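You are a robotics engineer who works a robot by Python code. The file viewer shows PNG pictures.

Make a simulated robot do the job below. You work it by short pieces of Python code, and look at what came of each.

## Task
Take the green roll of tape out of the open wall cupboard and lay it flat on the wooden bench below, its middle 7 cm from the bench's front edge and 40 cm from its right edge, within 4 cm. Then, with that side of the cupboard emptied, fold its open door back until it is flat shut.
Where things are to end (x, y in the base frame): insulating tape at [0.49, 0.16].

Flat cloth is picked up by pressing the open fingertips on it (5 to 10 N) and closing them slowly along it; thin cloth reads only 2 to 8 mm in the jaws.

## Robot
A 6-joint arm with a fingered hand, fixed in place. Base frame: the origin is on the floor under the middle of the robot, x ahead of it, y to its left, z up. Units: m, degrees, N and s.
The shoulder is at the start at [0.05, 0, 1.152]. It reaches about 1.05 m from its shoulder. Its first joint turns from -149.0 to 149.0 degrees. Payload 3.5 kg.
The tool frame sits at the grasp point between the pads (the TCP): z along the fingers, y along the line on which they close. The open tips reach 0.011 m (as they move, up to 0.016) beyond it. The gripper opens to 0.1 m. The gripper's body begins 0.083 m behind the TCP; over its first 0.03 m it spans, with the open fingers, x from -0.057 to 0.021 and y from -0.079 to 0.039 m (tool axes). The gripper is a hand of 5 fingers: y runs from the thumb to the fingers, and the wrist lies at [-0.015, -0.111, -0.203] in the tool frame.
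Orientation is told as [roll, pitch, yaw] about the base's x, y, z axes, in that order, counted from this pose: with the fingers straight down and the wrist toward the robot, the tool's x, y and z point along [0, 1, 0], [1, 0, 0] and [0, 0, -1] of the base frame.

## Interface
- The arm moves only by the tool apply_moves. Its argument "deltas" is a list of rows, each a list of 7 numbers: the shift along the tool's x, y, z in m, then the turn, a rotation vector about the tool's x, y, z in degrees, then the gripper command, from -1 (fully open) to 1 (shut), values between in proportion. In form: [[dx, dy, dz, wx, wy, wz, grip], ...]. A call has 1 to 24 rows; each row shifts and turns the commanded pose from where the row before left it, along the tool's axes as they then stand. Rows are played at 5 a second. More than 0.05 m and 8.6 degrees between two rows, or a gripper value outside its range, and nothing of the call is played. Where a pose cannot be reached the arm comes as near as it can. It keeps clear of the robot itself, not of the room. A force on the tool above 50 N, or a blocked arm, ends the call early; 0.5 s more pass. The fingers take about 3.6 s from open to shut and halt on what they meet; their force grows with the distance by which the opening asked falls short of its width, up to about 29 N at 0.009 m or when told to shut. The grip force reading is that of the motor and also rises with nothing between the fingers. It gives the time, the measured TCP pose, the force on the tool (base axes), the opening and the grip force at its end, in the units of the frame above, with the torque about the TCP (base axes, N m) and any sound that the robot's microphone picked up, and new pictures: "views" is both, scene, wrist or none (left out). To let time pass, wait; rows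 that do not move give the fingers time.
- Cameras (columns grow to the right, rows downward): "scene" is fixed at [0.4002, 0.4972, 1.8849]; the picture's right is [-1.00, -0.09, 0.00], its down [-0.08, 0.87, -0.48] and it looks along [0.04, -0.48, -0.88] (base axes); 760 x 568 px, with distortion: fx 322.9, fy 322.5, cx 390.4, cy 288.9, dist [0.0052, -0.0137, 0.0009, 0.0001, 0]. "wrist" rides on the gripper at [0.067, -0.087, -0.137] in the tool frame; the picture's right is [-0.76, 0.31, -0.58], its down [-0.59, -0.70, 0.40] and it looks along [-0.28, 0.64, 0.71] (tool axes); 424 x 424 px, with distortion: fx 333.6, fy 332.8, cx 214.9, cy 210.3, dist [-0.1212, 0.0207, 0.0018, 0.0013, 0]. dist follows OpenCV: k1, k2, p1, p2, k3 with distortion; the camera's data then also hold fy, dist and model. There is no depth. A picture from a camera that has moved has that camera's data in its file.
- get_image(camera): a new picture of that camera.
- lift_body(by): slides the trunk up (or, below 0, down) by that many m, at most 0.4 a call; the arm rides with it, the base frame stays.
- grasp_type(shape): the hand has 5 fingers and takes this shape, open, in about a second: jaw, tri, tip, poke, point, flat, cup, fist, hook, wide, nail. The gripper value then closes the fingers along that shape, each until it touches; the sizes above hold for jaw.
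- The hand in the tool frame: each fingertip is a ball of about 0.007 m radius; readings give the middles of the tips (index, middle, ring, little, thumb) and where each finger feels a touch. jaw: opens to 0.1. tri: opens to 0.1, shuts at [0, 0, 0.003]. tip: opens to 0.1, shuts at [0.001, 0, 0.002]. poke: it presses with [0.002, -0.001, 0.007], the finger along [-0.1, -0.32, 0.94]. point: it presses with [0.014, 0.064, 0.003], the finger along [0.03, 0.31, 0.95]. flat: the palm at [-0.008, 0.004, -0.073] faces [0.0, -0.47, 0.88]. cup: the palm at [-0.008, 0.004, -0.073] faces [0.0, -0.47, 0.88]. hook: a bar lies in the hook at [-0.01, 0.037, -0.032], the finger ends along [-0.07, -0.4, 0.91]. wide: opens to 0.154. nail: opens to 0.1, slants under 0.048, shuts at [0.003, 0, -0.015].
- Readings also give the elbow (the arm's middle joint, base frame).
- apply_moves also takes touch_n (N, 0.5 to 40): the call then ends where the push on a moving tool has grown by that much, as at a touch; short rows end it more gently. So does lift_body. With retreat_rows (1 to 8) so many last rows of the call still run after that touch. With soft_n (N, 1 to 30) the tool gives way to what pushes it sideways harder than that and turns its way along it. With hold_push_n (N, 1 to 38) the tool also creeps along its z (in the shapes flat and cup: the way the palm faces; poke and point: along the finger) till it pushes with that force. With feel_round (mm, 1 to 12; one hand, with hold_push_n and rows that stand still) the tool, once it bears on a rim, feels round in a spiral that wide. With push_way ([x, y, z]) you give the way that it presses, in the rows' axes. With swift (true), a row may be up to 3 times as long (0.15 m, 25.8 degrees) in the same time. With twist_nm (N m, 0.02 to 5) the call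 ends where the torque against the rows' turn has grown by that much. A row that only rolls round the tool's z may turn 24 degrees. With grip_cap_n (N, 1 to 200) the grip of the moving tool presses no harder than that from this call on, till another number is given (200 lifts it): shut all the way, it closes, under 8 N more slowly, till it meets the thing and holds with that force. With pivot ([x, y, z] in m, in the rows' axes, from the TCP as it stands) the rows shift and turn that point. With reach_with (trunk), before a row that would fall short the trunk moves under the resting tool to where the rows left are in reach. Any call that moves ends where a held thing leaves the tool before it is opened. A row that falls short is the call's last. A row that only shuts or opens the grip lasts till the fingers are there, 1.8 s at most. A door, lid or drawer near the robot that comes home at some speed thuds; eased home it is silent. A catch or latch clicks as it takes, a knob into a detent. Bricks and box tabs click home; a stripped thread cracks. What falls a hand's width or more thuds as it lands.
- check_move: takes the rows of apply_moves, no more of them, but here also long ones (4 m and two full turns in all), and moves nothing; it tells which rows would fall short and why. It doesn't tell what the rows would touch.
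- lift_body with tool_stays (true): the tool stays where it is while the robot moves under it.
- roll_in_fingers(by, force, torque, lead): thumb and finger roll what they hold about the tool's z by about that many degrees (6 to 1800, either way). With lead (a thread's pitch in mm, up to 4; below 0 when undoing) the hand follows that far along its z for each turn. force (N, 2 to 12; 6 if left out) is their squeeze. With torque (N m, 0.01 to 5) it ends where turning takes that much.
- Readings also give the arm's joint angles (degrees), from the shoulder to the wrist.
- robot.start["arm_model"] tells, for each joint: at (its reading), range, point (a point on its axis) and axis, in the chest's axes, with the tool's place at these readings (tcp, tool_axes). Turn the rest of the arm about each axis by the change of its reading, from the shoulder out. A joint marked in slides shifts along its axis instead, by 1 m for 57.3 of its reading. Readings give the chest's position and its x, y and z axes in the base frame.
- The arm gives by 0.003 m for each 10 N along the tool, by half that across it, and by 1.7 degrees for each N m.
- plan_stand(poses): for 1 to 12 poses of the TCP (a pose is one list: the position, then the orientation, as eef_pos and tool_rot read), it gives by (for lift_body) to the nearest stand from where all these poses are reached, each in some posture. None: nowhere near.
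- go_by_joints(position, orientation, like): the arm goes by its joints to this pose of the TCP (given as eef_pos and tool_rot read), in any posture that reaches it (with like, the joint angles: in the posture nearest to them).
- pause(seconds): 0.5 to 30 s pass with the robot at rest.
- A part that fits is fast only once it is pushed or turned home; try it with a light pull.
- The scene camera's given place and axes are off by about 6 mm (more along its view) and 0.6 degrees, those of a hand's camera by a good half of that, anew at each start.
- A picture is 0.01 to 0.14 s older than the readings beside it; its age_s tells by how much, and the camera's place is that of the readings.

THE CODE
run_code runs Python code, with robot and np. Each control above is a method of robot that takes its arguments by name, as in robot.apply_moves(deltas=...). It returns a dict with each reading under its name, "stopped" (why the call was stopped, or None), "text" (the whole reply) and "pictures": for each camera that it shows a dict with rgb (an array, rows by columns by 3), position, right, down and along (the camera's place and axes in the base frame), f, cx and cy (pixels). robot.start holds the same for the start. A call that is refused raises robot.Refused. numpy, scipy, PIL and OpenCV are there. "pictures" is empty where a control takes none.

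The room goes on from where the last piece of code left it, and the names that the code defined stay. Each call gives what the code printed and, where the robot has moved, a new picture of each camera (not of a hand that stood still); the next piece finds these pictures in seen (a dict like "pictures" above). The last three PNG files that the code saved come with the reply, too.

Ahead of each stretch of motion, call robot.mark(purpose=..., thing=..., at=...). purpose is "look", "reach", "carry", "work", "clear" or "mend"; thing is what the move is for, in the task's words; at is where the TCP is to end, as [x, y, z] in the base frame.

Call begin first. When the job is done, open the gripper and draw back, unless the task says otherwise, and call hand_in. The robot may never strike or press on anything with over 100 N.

Request:
begin()

```text
The code runs in /workdir/runs/start0.
time_s: 0.0
eef_pos: [0.7365, -0.0991, 1.3909]
tool_rot: [0.0, 0.0, 0.1]
wrist_force: [0.6, 0.9, -0.5]
ft_torque: [0.02, 0.05, 0.05]
width: 0.0998
grip_force: 0.2
shape: jaw
fingertips: [[0.0057, 0.0546, -0.0004], [-0.0107, 0.0567, 0.004], [-0.0272, 0.0573, -0.0003], [-0.0436, 0.0529, -0.0206], [-0.0005, -0.0577, 0.0031]]
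joint angles: [11.3, 127.0, 0.0, 14.6, 6.8, -90.5, -9.0]
elbow: [0.5465, -0.0981, 1.5305]
trunk travel left (down, up): [-0.647, 0.063]
chest position: [-0.0013, -0.0011, 1.1515]
chest axes: [[1.0, 0.0004, 0.0006], [-0.0004, 1.0, -0.0004], [-0.0006, 0.0004, 1.0]]
at 0 s; pictures: scene, wrist
```

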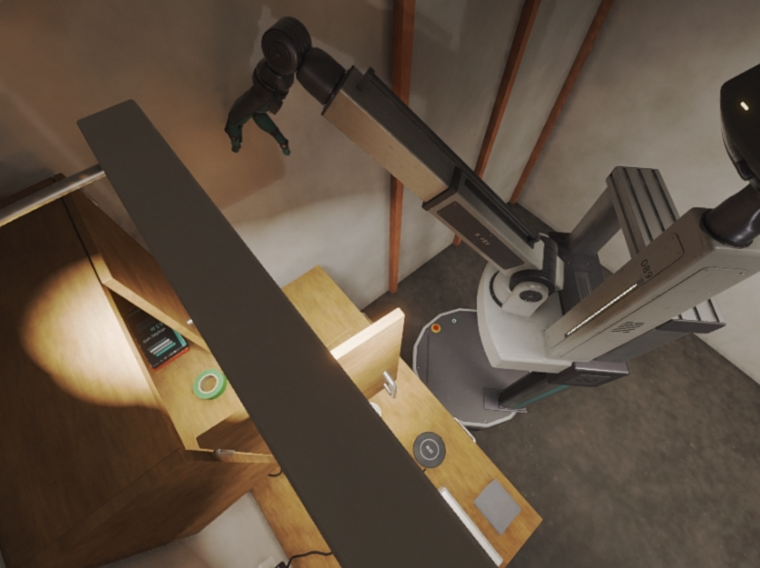

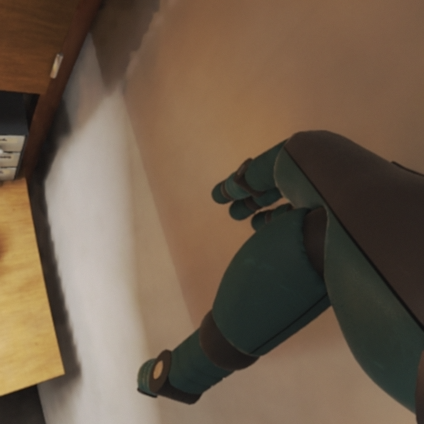

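```python
import cv2, json
from PIL import Image
s=robot.start
for k,v in s.items():
    if k not in('pictures','text'): print(k,v)
for c,p in s['pictures'].items():
    print(c,{k:v for k,v in p.items() if k!='rgb'})
sc=s['pictures']['scene']
Image.fromarray(sc['rgb']).resize((1520,1136),Image.LANCZOS).save('s0.png')
Image.fromarray(sc['rgb'][230:568,60:560]).resize((1500,1014),Image.LANCZOS).save('s1.png')
Image.fromarray(s['pictures']['wrist']['rgb']).resize((1060,1060),Image.LANCZOS).save('w0.png')
```

```text
stopped None
time_s 0.0
eef_pos [0.7365, -0.0991, 1.3909]
tool_rot [0.0, 0.0, 0.1]
wrist_force [0.6, 0.9, -0.5]
ft_torque [0.02, 0.05, 0.05]
width 0.0998
grip_force 0.2
shape jaw
fingertips [[0.0057, 0.0546, -0.0004], [-0.0107, 0.0567, 0.004], [-0.0272, 0.0573, -0.0003], [-0.0436, 0.0529, -0.0206], [-0.0005, -0.0577, 0.0031]]
joint angles [11.3, 127.0, 0.0, 14.6, 6.8, -90.5, -9.0]
elbow [0.5465, -0.0981, 1.5305]
trunk travel left (down, up) [-0.647, 0.063]
chest position [-0.0013, -0.0011, 1.1515]
chest axes [[1.0, 0.0004, 0.0006], [-0.0004, 1.0, -0.0004], [-0.0006, 0.0004, 1.0]]
arm_model {'at': [11.25, 127.01, 0.0, 14.55, 6.76, -90.54, -8.98], 'range': [[-147.0, 147.0], [38.0, 138.0], [0.0, 0.0], [0.0, 19.0], [-164.0, 164.0], [-115.0, 115.0], [-172.0, 172.0]], 'point': [[0.0506, -0.0004, -0.1297], [0.0506, -0.0005, 0.0003], [0.3327, -0.0567, 0.2168], [0.5473, -0.0994, 0.3816], [0.5473, -0.0994, 0.3816], [0.6257, -0.115, 0.4417], [0.6648, -0.115, 0.3898]], 'axis': [[-0.0006, 0.0004, -1.0], [-0.1951, -0.9808, -0.0003], [0.0, 0.0, 0.0], [0.7835, -0.156, 0.6015], [0.7835, -0.156, 0.6015], [-0.1243, -0.9878, -0.0943], [0.6014, 0.0006, -0.799]], 'slides': [False, False, False, True, False, False, False], 'tcp': [0.7368, -0.0999, 0.2387], 'tool_axes': [[-0.0003, 1.0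, 0.0004], [1.0, 0.0003, -0.0006], [-0.0006, 0.0004, -1.0]]}
scene {'position': array([0.4002, 0.4972, 1.8849]), 'right': array([-0.9959, -0.091 ,  0.    ]), 'down': array([-0.0797,  0.8727, -0.4817]), 'along': array([ 0.0438, -0.4797, -0.8763]), 'f': 322.9, 'cx': 390.4, 'cy': 288.9, 'fy': 322.5, 'dist': array([ 0.0052, -0.0137,  0.0009,  0.0001,  0.    ]), 'model': 'radial', 'age_s': 0.113}
wrist {'position': array([ 0.6485, -0.0311,  1.5286]), 'right': array([ 0.3089, -0.756 ,  0.5771]), 'down': array([-0.7033, -0.5901, -0.3966]), 'along': array([ 0.6403, -0.2834, -0.7139]), 'f': 333.6, 'cx': 214.9, 'cy': 210.3, 'fy': 332.8, 'dist': array([-0.1212,  0.0207,  0.0018,  0.0013,  0.    ]), 'model': 'radial', 'age_s': 0.021}
at 0 s; pictures: s0.png, s1.png, w0.png
```

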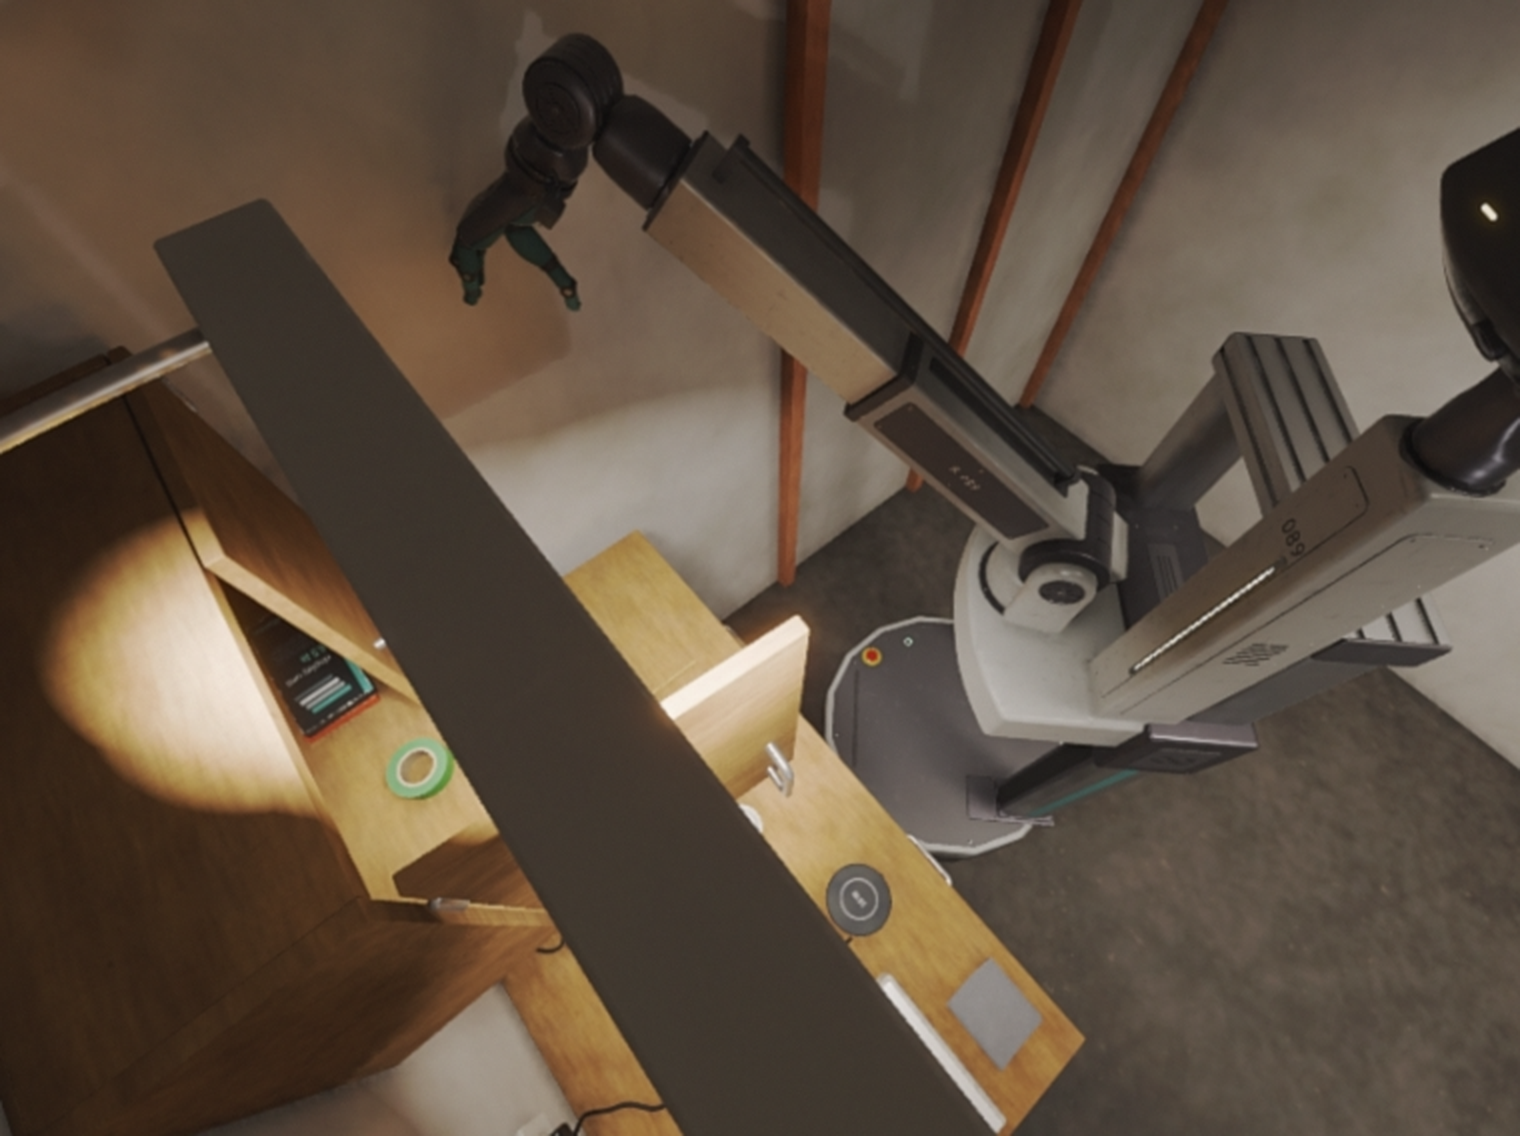

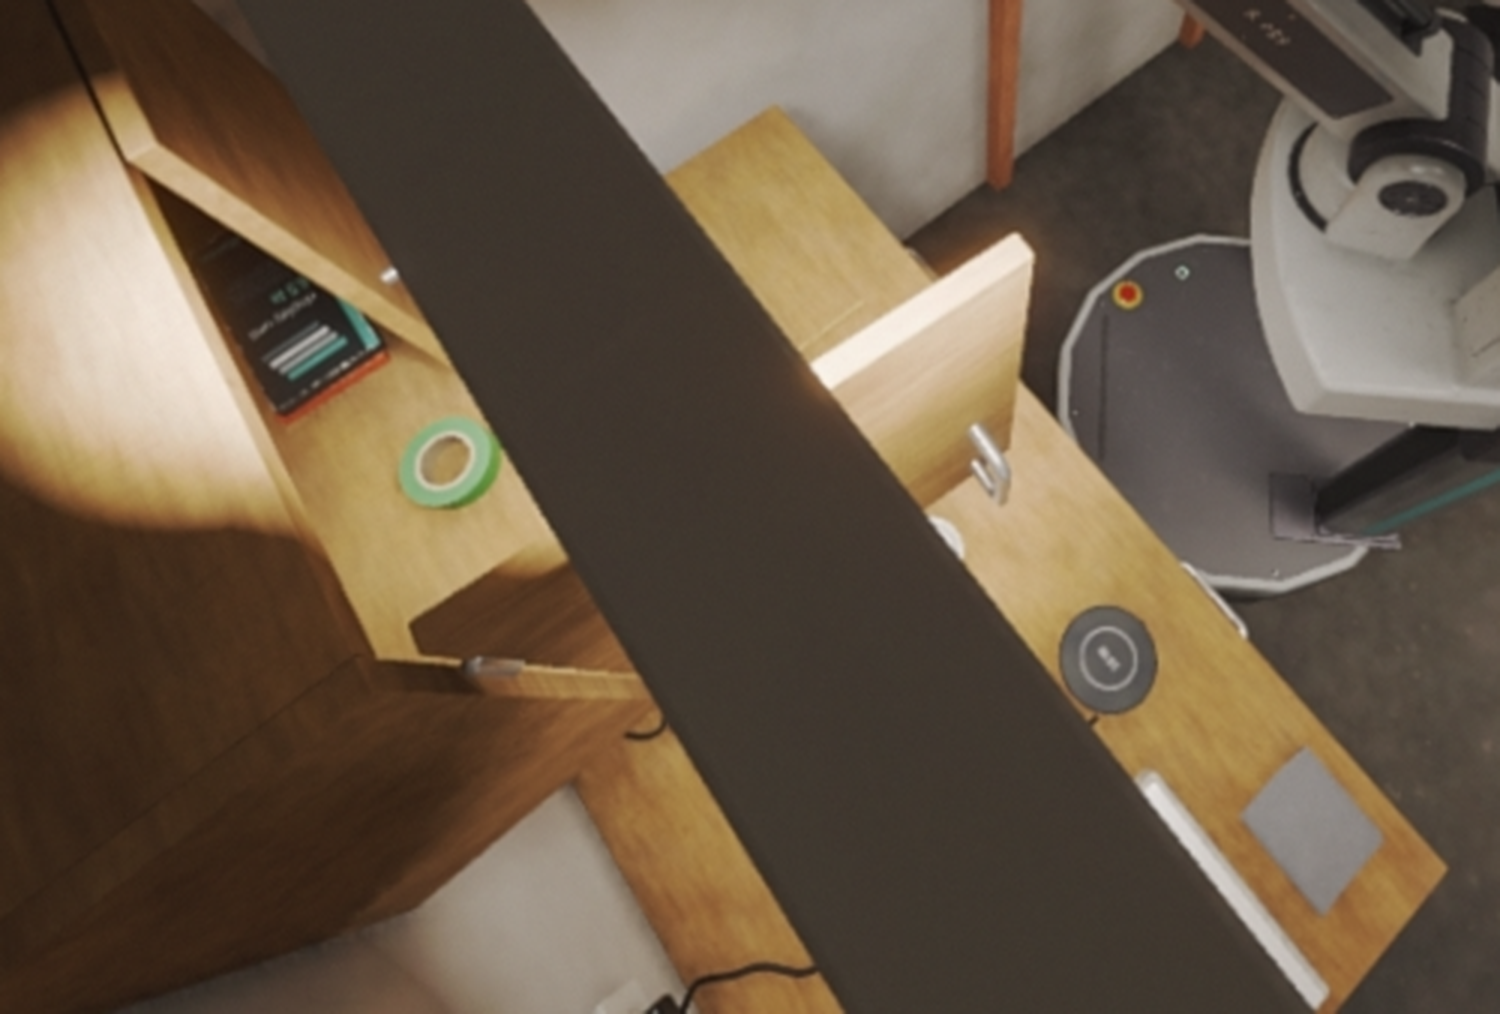

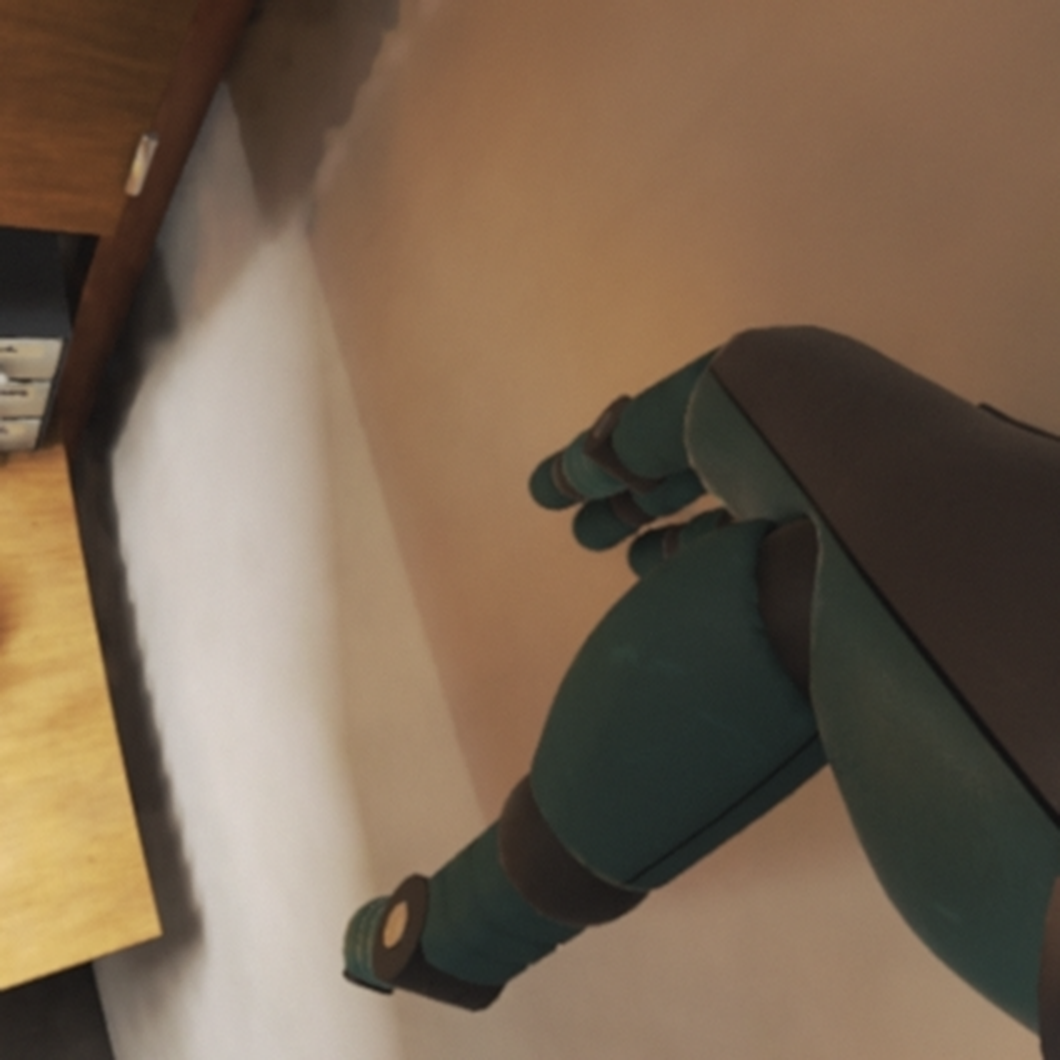

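```python
from scipy.spatial.transform import Rotation as Rot
np.set_printoptions(precision=4,suppress=True)
def Kd(c): return np.array([[c['f'],0,c['cx']],[0,c.get('fy',c['f']),c['cy']],[0,0,1.]]),np.array(c['dist'],float)
def Rc(c): return np.stack([c['right'],c['down'],c['along']],1)
def ray(c,u,v):
    K,d=Kd(c); p=cv2.undistortPointsIter(np.array([[[u,v]]],float),K,d,None,None,(3,100,1e-9))[0,0]
    r=Rc(c)@np.array([p[0],p[1],1]); return np.array(c['position']),r/np.linalg.norm(r)
def proj(c,P):
    K,d=Kd(c); P=np.atleast_2d(P).astype(float); q=(P-c['position'])@Rc(c)
    return cv2.projectPoints(q,np.zeros(3),np.zeros(3),K,d)[0][:,0]
def atz(c,u,v,z):
    o,r=ray(c,u,v); return o+r*(z-o[2])/r[2]
def tri(*rs):
    A=np.zeros((3,3));b=np.zeros(3)
    for o,r in rs:
        M=np.eye(3)-np.outer(r,r);A+=M;b+=M@o
    P=np.linalg.solve(A,b)
    return P,[round(float(np.linalg.norm(np.cross(P-o,r))),4) for o,r in rs]
def crop(c,x0,y0,x1,y1,k,name,gam=1.0,step=10,pts=None):
    im=c['rgb'][y0:y1,x0:x1].astype(float)/255
    im=(im**gam*255).astype(np.uint8)
    im=cv2.resize(im,None,fx=k,fy=k,interpolation=cv2.INTER_CUBIC)
    for x in range((x0//step+1)*step,x1,step):
        X=int((x-x0+.5)*k); cv2.line(im,(X,0),(X,8),(255,255,0),1); cv2.putText(im,str(x),(X-12,20),0,0.4,(255,255,0),1)
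    for y in range((y0//step+1)*step,y1,step):
        Y=int((y-y0+.5)*k); cv2.line(im,(0,Y),(8,Y),(255,255,0),1); cv2.putText(im,str(y),(10,Y+4),0,0.4,(255,255,0),1)
    if pts is not None:
        for u,v in pts:
            if abs(u)<5000 and abs(v)<5000: cv2.circle(im,(int((u-x0+.5)*k),int((v-y0+.5)*k)),1,(255,0,255),-1)
    Image.fromarray(im).save(name)
def avg(cam,n=8):
    ims=[robot.get_image(camera=cam)['pictures'][cam] for i in range(n)]
    c=dict(ims[-1]); c['rgb']=np.mean([i['rgb'] for i in ims],0).round().astype(np.uint8); return c
sc=avg('scene'); w0=avg('wrist')
P,e=tri(ray(sc,318.5,265),ray(w0,64.5,373));print(P,e)
for z in(P[2],):
    a=atz(sc,318.5,265,z);b=atz(sc,542,519.5,z);c_=atz(sc,283,288,z);d=atz(sc,504,567,z)
    print(a,b,c_,d,np.degrees(np.arctan2(*(b-a)[1::-1])),np.linalg.norm(b-a))
    print(atz(w0,26,178,z),atz(w0,0,396,z))
crop(sc,40,160,240,380,6,'a.png',0.6)
crop(sc,130,340,330,540,6,'b.png',0.7)
crop(sc,300,280,480,460,6,'c.png',1.2)
```

```text
[ 0.7308 -0.1587  0.8386] [0.0081, 0.0081]
[ 0.7381 -0.1552  0.8386] [-0.0126  0.5848  0.8386] [ 0.8489 -0.0433  0.8386] [0.0952 0.694  0.8386] 135.4078024846912 1.0541407133904566
[1.0082 0.1215 0.8386] [ 0.6441 -0.0857  0.8386]
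at 0 s; pictures: a.png, b.png, c.png
```

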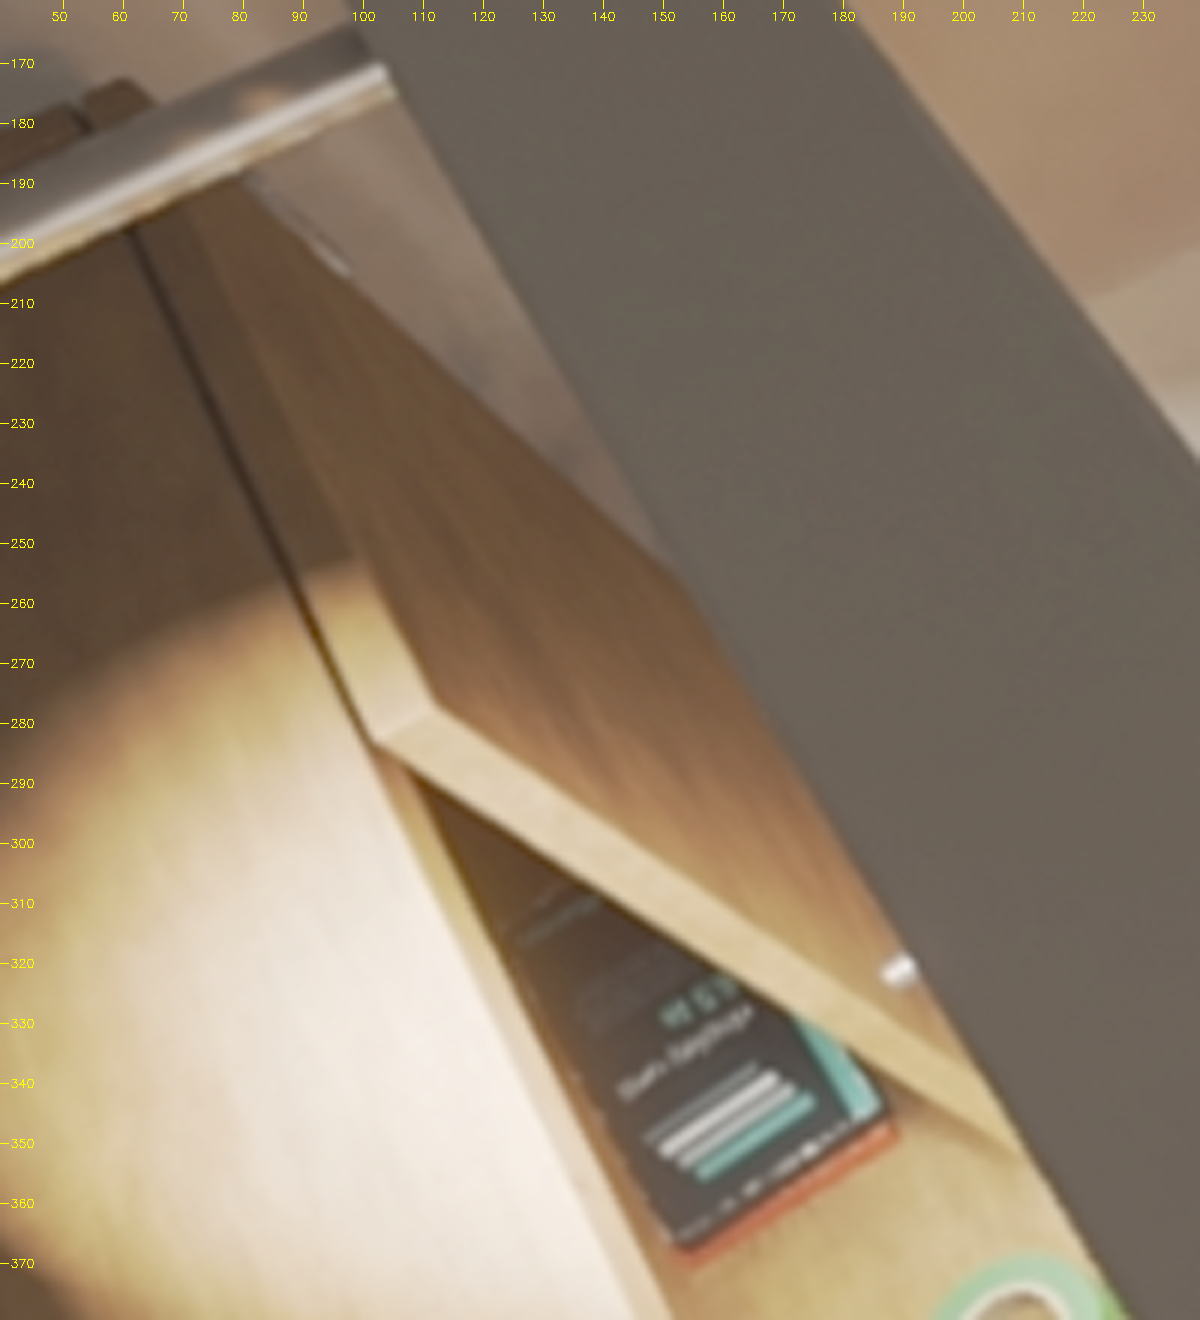

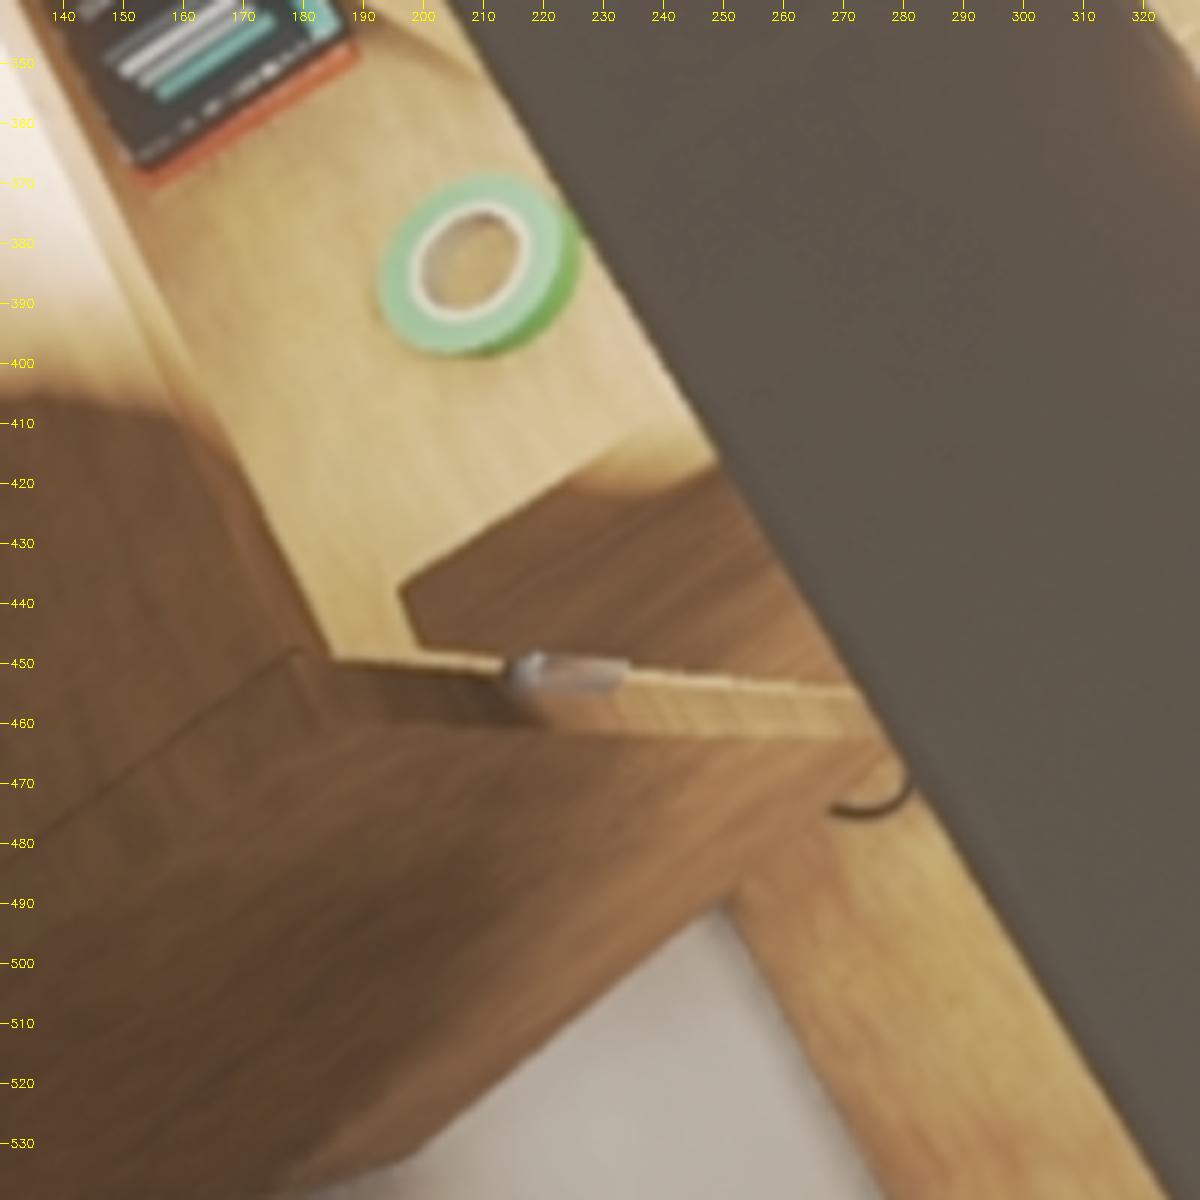

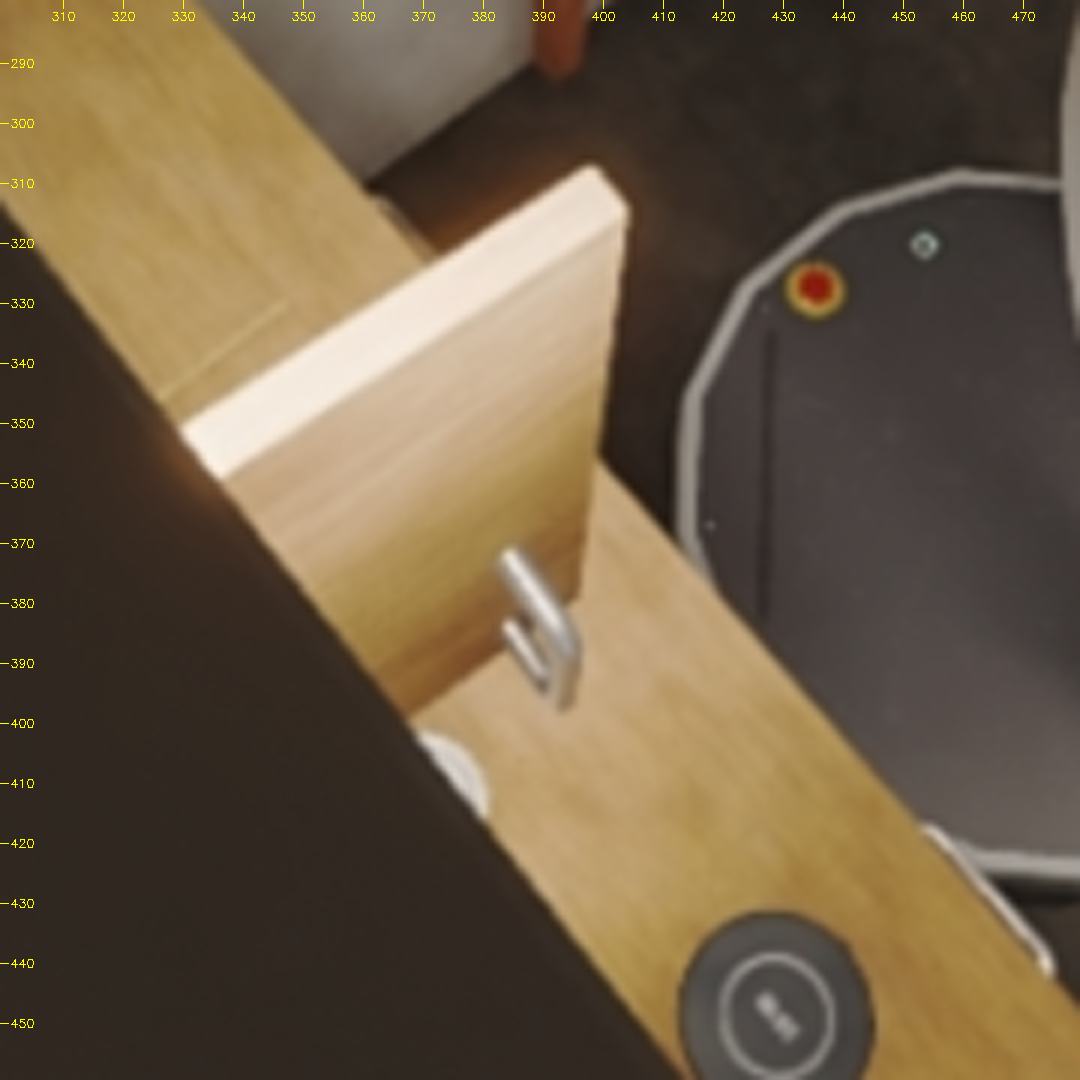

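```python
crop(w0,0,0,130,200,6,'a.png',0.6)
crop(sc,0,380,330,568,4,'b.png',0.55,20)
crop(sc,0,60,330,300,4,'c.png',0.55,20)
```

```text
at 0 s; pictures: a.png, b.png, c.png
```

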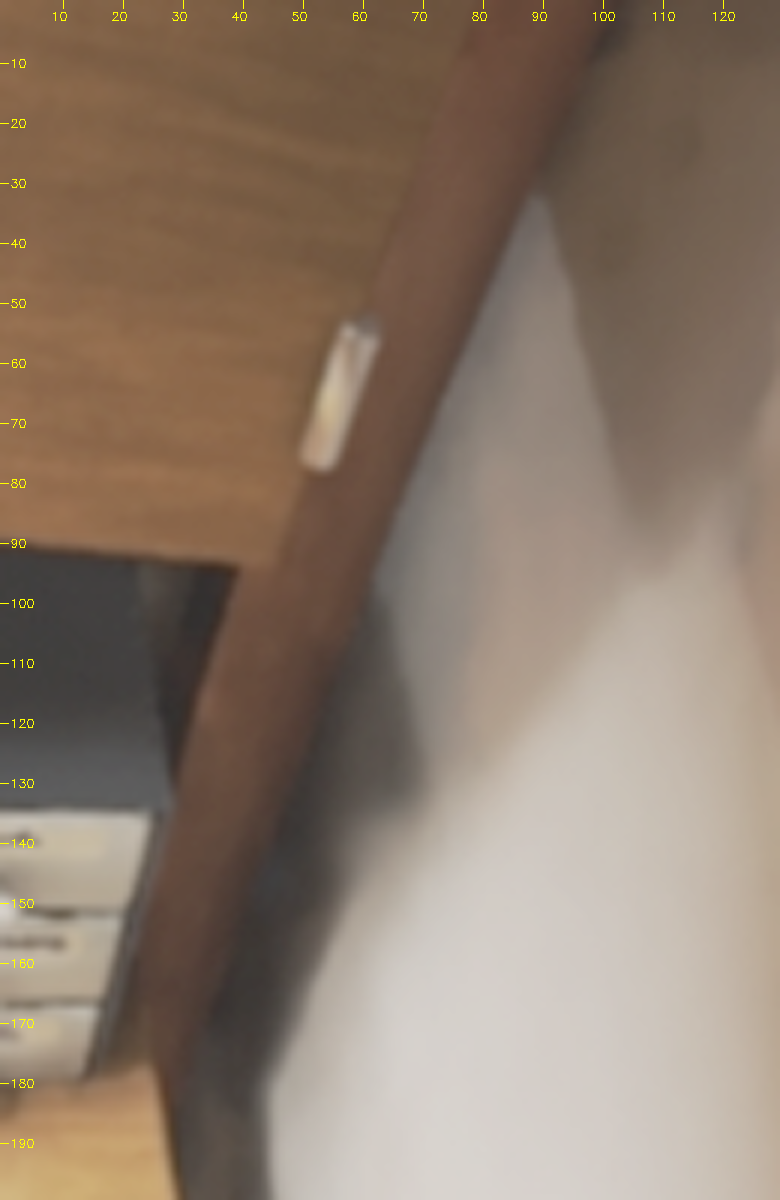

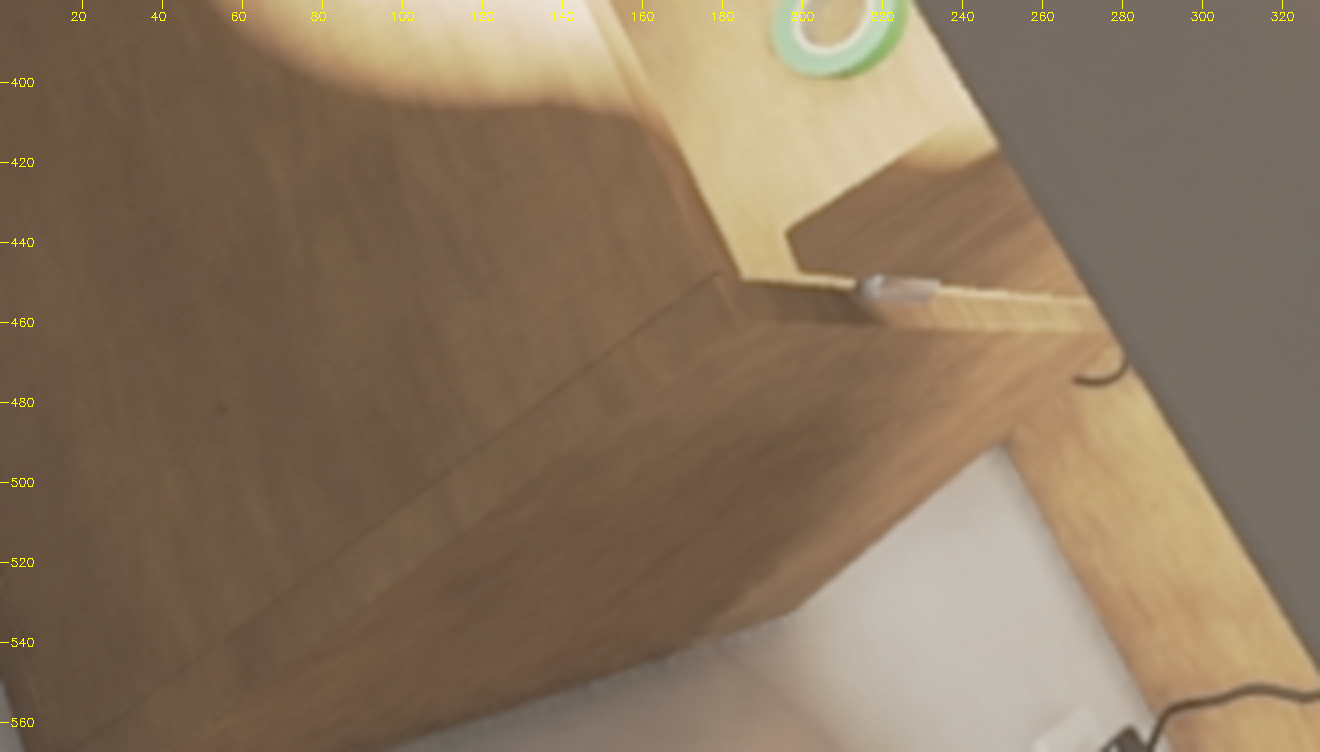

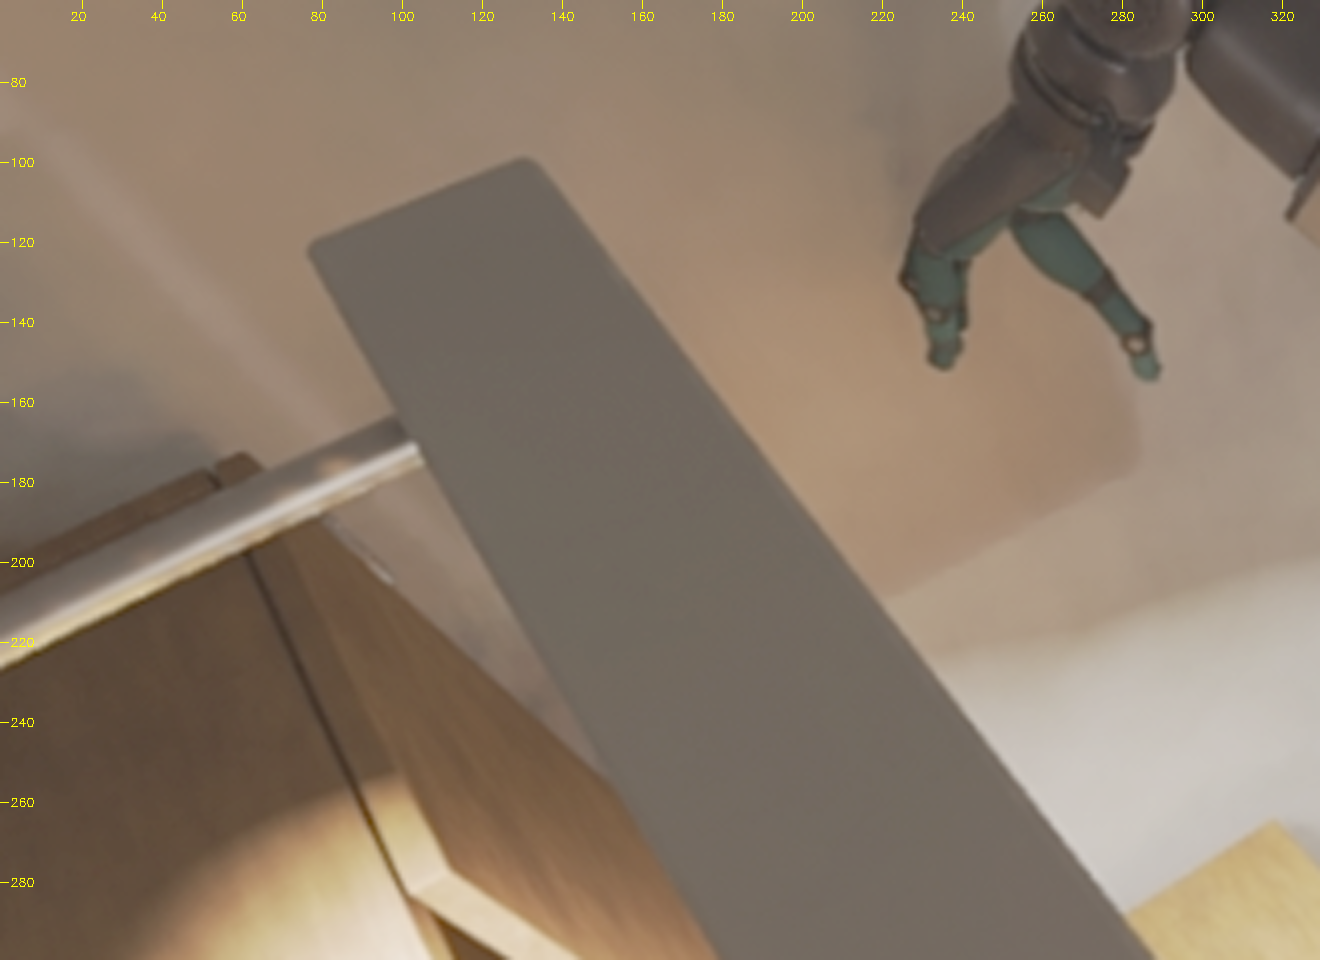

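```python
th=np.radians(45.4)
def setB(t):
    global B,U,V,th
    th=np.radians(t);U=np.array([np.cos(th),np.sin(th),0]);V=np.array([-np.sin(th),np.cos(th),0]);B=np.stack([U,V,[0,0,1]],1)
setB(45.4)
tb=lambda P:np.asarray(P)@B
fb=lambda Q:np.asarray(Q)@B.T
def atplane(c,u,v,n,d):
    o,r=ray(c,u,v); return o+r*(d-o@n)/(r@n)
o,r=ray(sc,60.5,172); n=np.cross(r,[0,0,1]); n/=np.linalg.norm(n)
print('vertical check',ray(sc,153,256.5)[1]@n)
for px in[(45,94),(52,77),(59,54),(78,3)]:
    P=atplane(w0,*px,n,n@o);print(px,P,tb(P),proj(sc,P))
P=atplane(w0,45,94,n,n@o);uf=tb(P)[0]
top=atplane(sc,60.5,172,U,uf);print('top',tb(top));zt=top[2]
for nm,px in dict(rd_free_out=(112,277),rd_free_in=(101.5,283),carc_L_in=(185,449),carc_L_out=(189,460),door_h1=(196,437.5),door_h2=(199.5,447.5),door_f_in=(398,307),door_f_out=(404,314.5),carcR=(51,176.5),back=(0,548)).items():
    print(nm,tb(atz(sc,*px,zt)))
F=atz(sc,404,314.5,zt)
print('door bottom',tb(tri((F,np.array([0,0,1.])),ray(sc,396,379))[0]))
L=tb(atz(sc,189,460,zt))
for px in[(197,532),(249,490),(277,466)]: print('side bottom',tb(atplane(sc,*px,V,L[1])))
for z in(1.1,1.15,1.2,1.25):
    print(z,'tape',tb(atz(sc,208.3,383.3,z)),np.linalg.norm(atz(sc,193,387,z)-atz(sc,223.5,380,z)),'phone',tb(atz(sc,189,349,z)),tb(atz(sc,154,371,z)))
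print('cam',tb(sc['position']),'tcp',tb(s['eef_pos']))
for z in(1.55,1.6,1.65,1.7):
    print('lamp',z,tb(atz(sc,77,121,z)),tb(atz(sc,132,98,z)),tb(atz(sc,336,567,z)),tb(atz(sc,497,567,z)))
```

```text
vertical check -0.0008955490933090551
(45, 94) [0.9835 0.1242 1.1281] [ 0.779  -0.6131  1.1281] [[186.9325 286.2402]]
(52, 77) [0.9851 0.1231 1.164 ] [ 0.7794 -0.615   1.164 ] [[178.8837 279.0843]]
(59, 54) [0.984  0.1238 1.2074] [ 0.7791 -0.6137  1.2074] [[169.2011 270.4655]]
(78, 3) [0.9844 0.1236 1.2869] [ 0.7792 -0.6142  1.2869] [[148.1824 251.7061]]
top [ 0.779  -0.6131  1.5165]
rd_free_out [ 0.7764 -0.3445  1.5165]
rd_free_in [ 0.7903 -0.3442  1.5165]
carc_L_in [ 0.7859 -0.0833  1.5165]
carc_L_out [ 0.787  -0.0711  1.5165]
door_h1 [ 0.7726 -0.0863  1.5165]
door_h2 [ 0.7738 -0.0751  1.5165]
door_f_in [ 0.5139 -0.0644  1.5165]
door_f_out [ 0.5149 -0.0517  1.5165]
carcR [ 0.7942 -0.6127  1.5165]
back [ 0.9674 -0.1155  1.5165]
door bottom [ 0.5167 -0.0534  1.1757]
side bottom [ 0.9482 -0.0711  1.2124]
side bottom [ 0.8533 -0.0711  1.2027]
side bottom [ 0.7942 -0.0711  1.2061]
1.1 tape [ 0.8552 -0.3496  1.1   ] 0.07064128138410057 phone [ 0.8552 -0.4608  1.1   ] [ 0.9441 -0.463   1.1   ]
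1.15 tape [ 0.8411 -0.3232  1.15  ] 0.06614126345926301 phone [ 0.8412 -0.4273  1.15  ] [ 0.9244 -0.4294  1.15  ]
1.2 tape [ 0.8271 -0.2969  1.2   ] 0.061641245534425265 phone [ 0.8272 -0.3939  1.2   ] [ 0.9047 -0.3958  1.2   ]
1.25 tape [ 0.8131 -0.2705  1.25  ] 0.057141227609587814 phone [ 0.8131 -0.3605  1.25  ] [ 0.885  -0.3622  1.25  ]
cam [0.635  0.0642 1.8849] tcp [ 0.4466 -0.594   1.3909]
lamp 1.55 [ 0.7123 -0.6693  1.55  ] [ 0.617  -0.6711  1.55  ] [0.7145 0.0904 1.55  ] [0.6156 0.1742 1.55  ]
lamp 1.6 [ 0.7007 -0.5598  1.6   ] [ 0.6197 -0.5613  1.6   ] [0.7027 0.0865 1.6   ] [0.6185 0.1578 1.6   ]
lamp 1.65 [ 0.6892 -0.4503  1.65  ] [ 0.6224 -0.4516  1.65  ] [0.6908 0.0826 1.65  ] [0.6214 0.1414 1.65  ]
lamp 1.7 [ 0.6777 -0.3408  1.7   ] [ 0.6251 -0.3418  1.7   ] [0.6789 0.0787 1.7   ] [0.6243 0.1249 1.7   ]
at 0 s; pictures: none, as the robot has not moved
```

```python
am=s['arm_model']
R0=np.array([[0,1,0],[1,0,0],[0,0,-1.]]).T
def Rof(rpy): return Rot.from_euler('xyz',rpy,degrees=True).as_matrix()@R0
def rpyof(R): return Rot.from_matrix(R@R0.T).as_euler('xyz',degrees=True)
WR=np.array([-0.015,-0.111,-0.203])
p=np.array(s['eef_pos']);R=Rof(s['tool_rot'])
tips=p+np.array(s['fingertips'])@R.T
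print(proj(sc,tips),proj(w0,tips))
S=np.array([0.0493,-0.0015,1.152]);W=p+R@WR
a=(W-S)/np.linalg.norm(W-S);l=np.cross([0,0,1],a);l/=np.linalg.norm(l);up=np.cross(a,l)
print(np.linalg.norm(W-S))
for hw in(0.035,0.045,0.055):
  print(hw)
  for px in[(322,113),(348,70),(354,66),(423,206),(457,169),(372,68)]:
    P=atplane(sc,*px,l,l@S+hw)-S;print('  ',px,round(P@a,3),round(P@up,3))
pts=[S+a*t for t in np.arange(0,.734,.01)]+list(tips)+[W+R@np.array([0,.6014,.799])*t for t in np.arange(0,.2,.01)]+[w0['position']]
crop(sc,200,0,580,330,3,'a.png',0.55,20,proj(sc,pts))
crop(sc,210,0,400,170,7,'b.png',0.5,10,proj(sc,pts))
```

```text
[[242.7128 153.2913]
 [244.7885 150.1021]
 [245.994  143.7896]
 [246.6128 131.5014]
 [292.3021 155.6313]] [[233.9712 195.641 ]
 [249.3736 211.5374]
 [272.0893 223.0778]
 [311.8381 231.3559]
 [168.7117 383.5171]]
0.7348706253269586
0.035
   (322, 113) 0.645 -0.032
   (348, 70) 0.646 0.072
   (354, 66) 0.642 0.085
   (423, 206) 0.365 -0.053
   (457, 169) 0.391 0.076
   (372, 68) 0.618 0.104
0.045
   (322, 113) 0.645 -0.024
   (348, 70) 0.646 0.079
   (354, 66) 0.642 0.092
   (423, 206) 0.37 -0.043
   (457, 169) 0.396 0.083
   (372, 68) 0.619 0.11
0.055
   (322, 113) 0.645 -0.015
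   (348, 70) 0.646 0.086
   (354, 66) 0.642 0.098
   (423, 206) 0.376 -0.034
   (457, 169) 0.401 0.09
   (372, 68) 0.619 0.117
at 0 s; pictures: a.png, b.png
```

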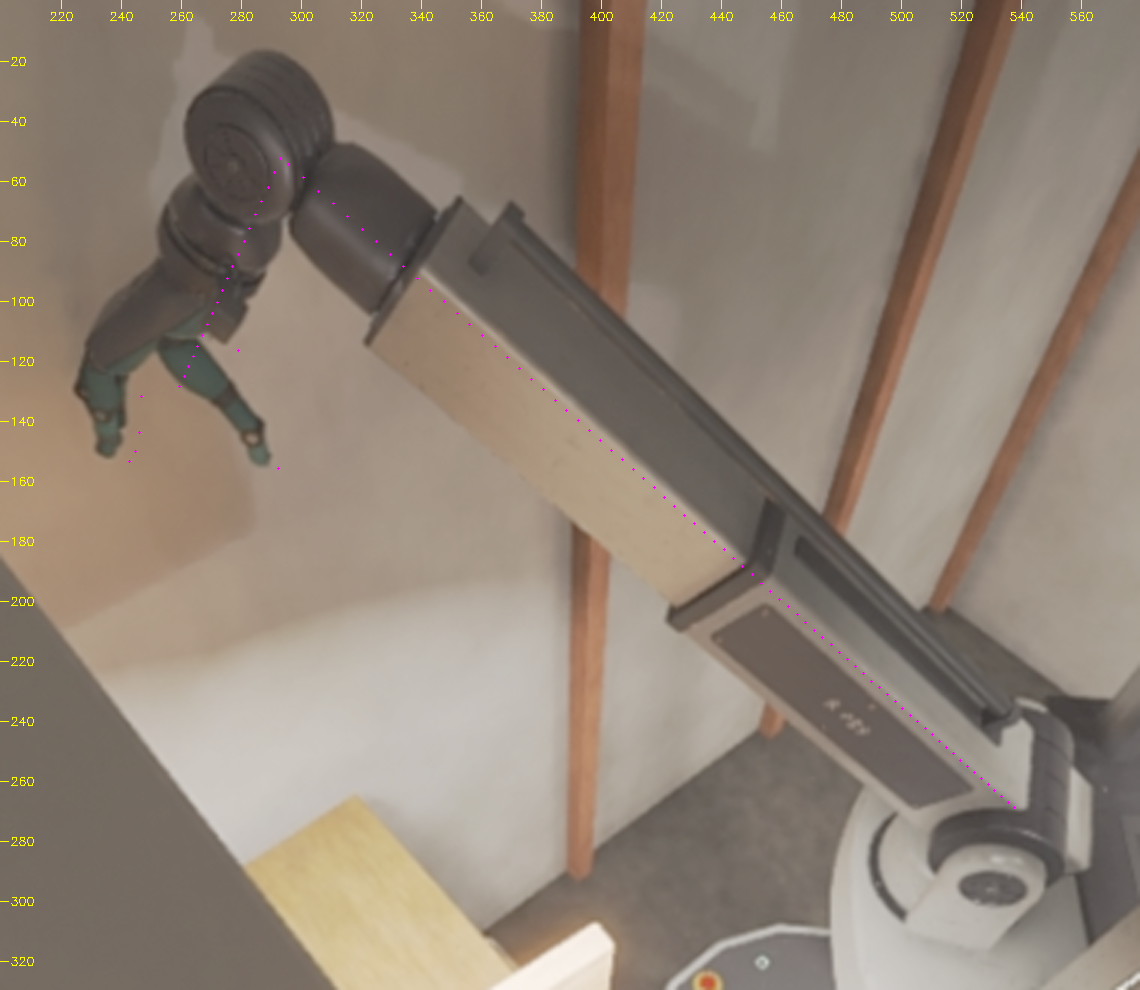

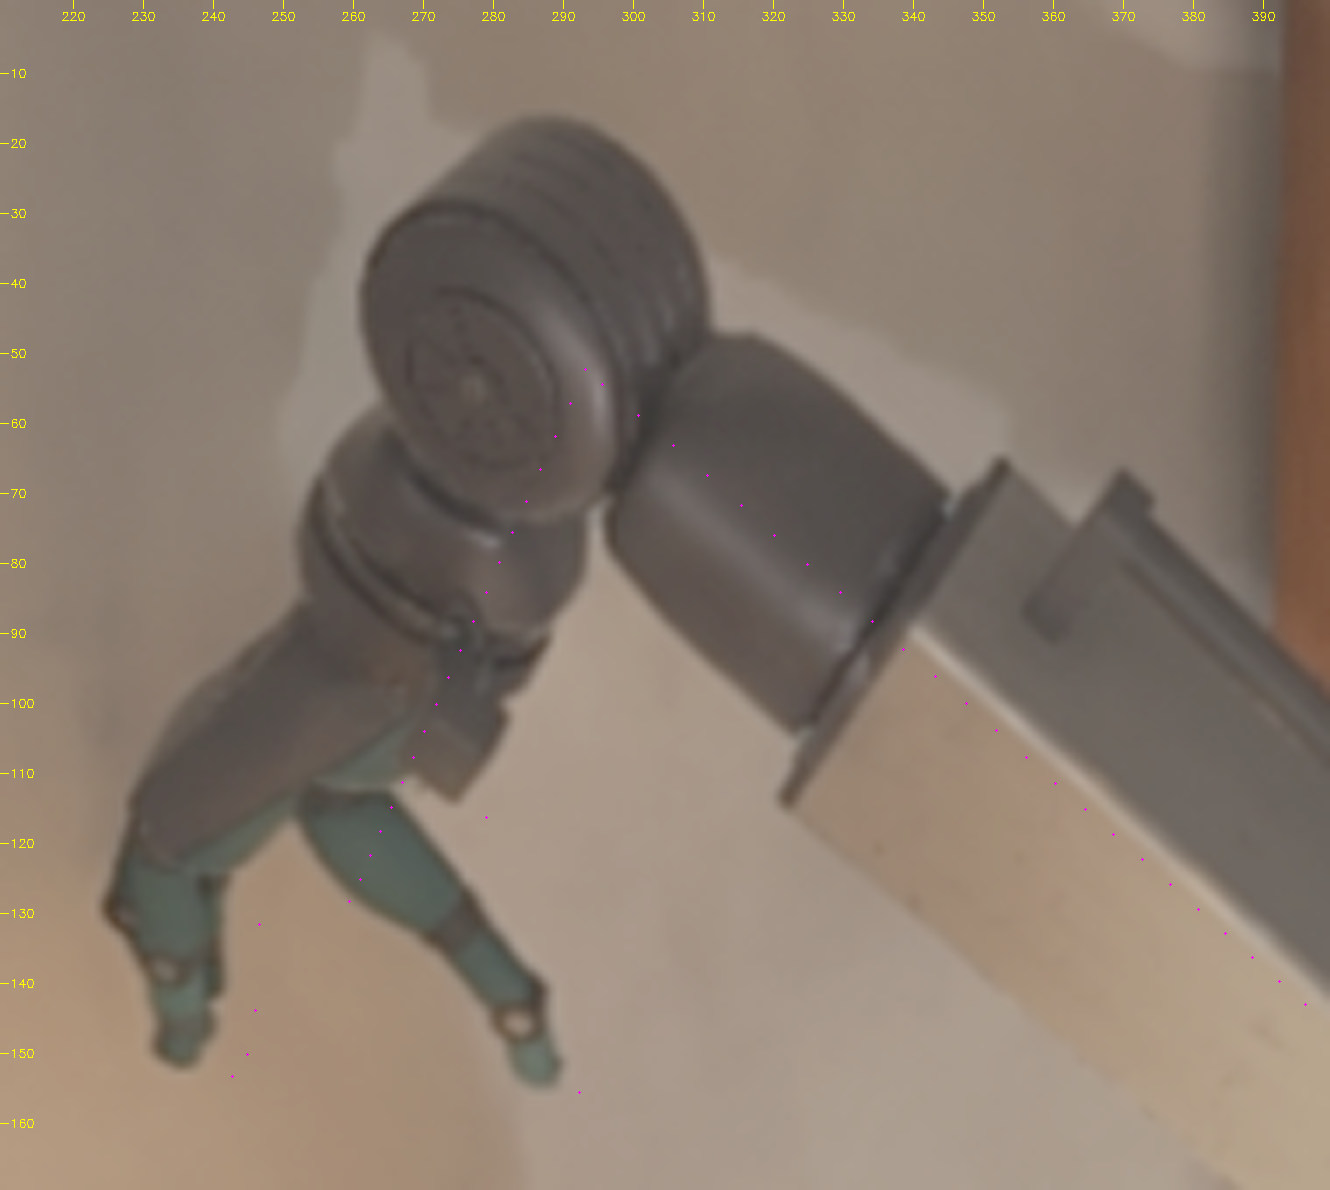

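```python
crop(w0,195,150,315,250,9,'a.png',0.5,10,proj(w0,tips))
crop(w0,120,320,230,420,9,'b.png',0.5,10,proj(w0,tips))
crop(sc,400,220,640,450,5,'c.png',0.7,10,proj(sc,[S+l*t for t in np.arange(0,.11,.01)]))
```

```text
at 0 s; pictures: a.png, b.png, c.png
```

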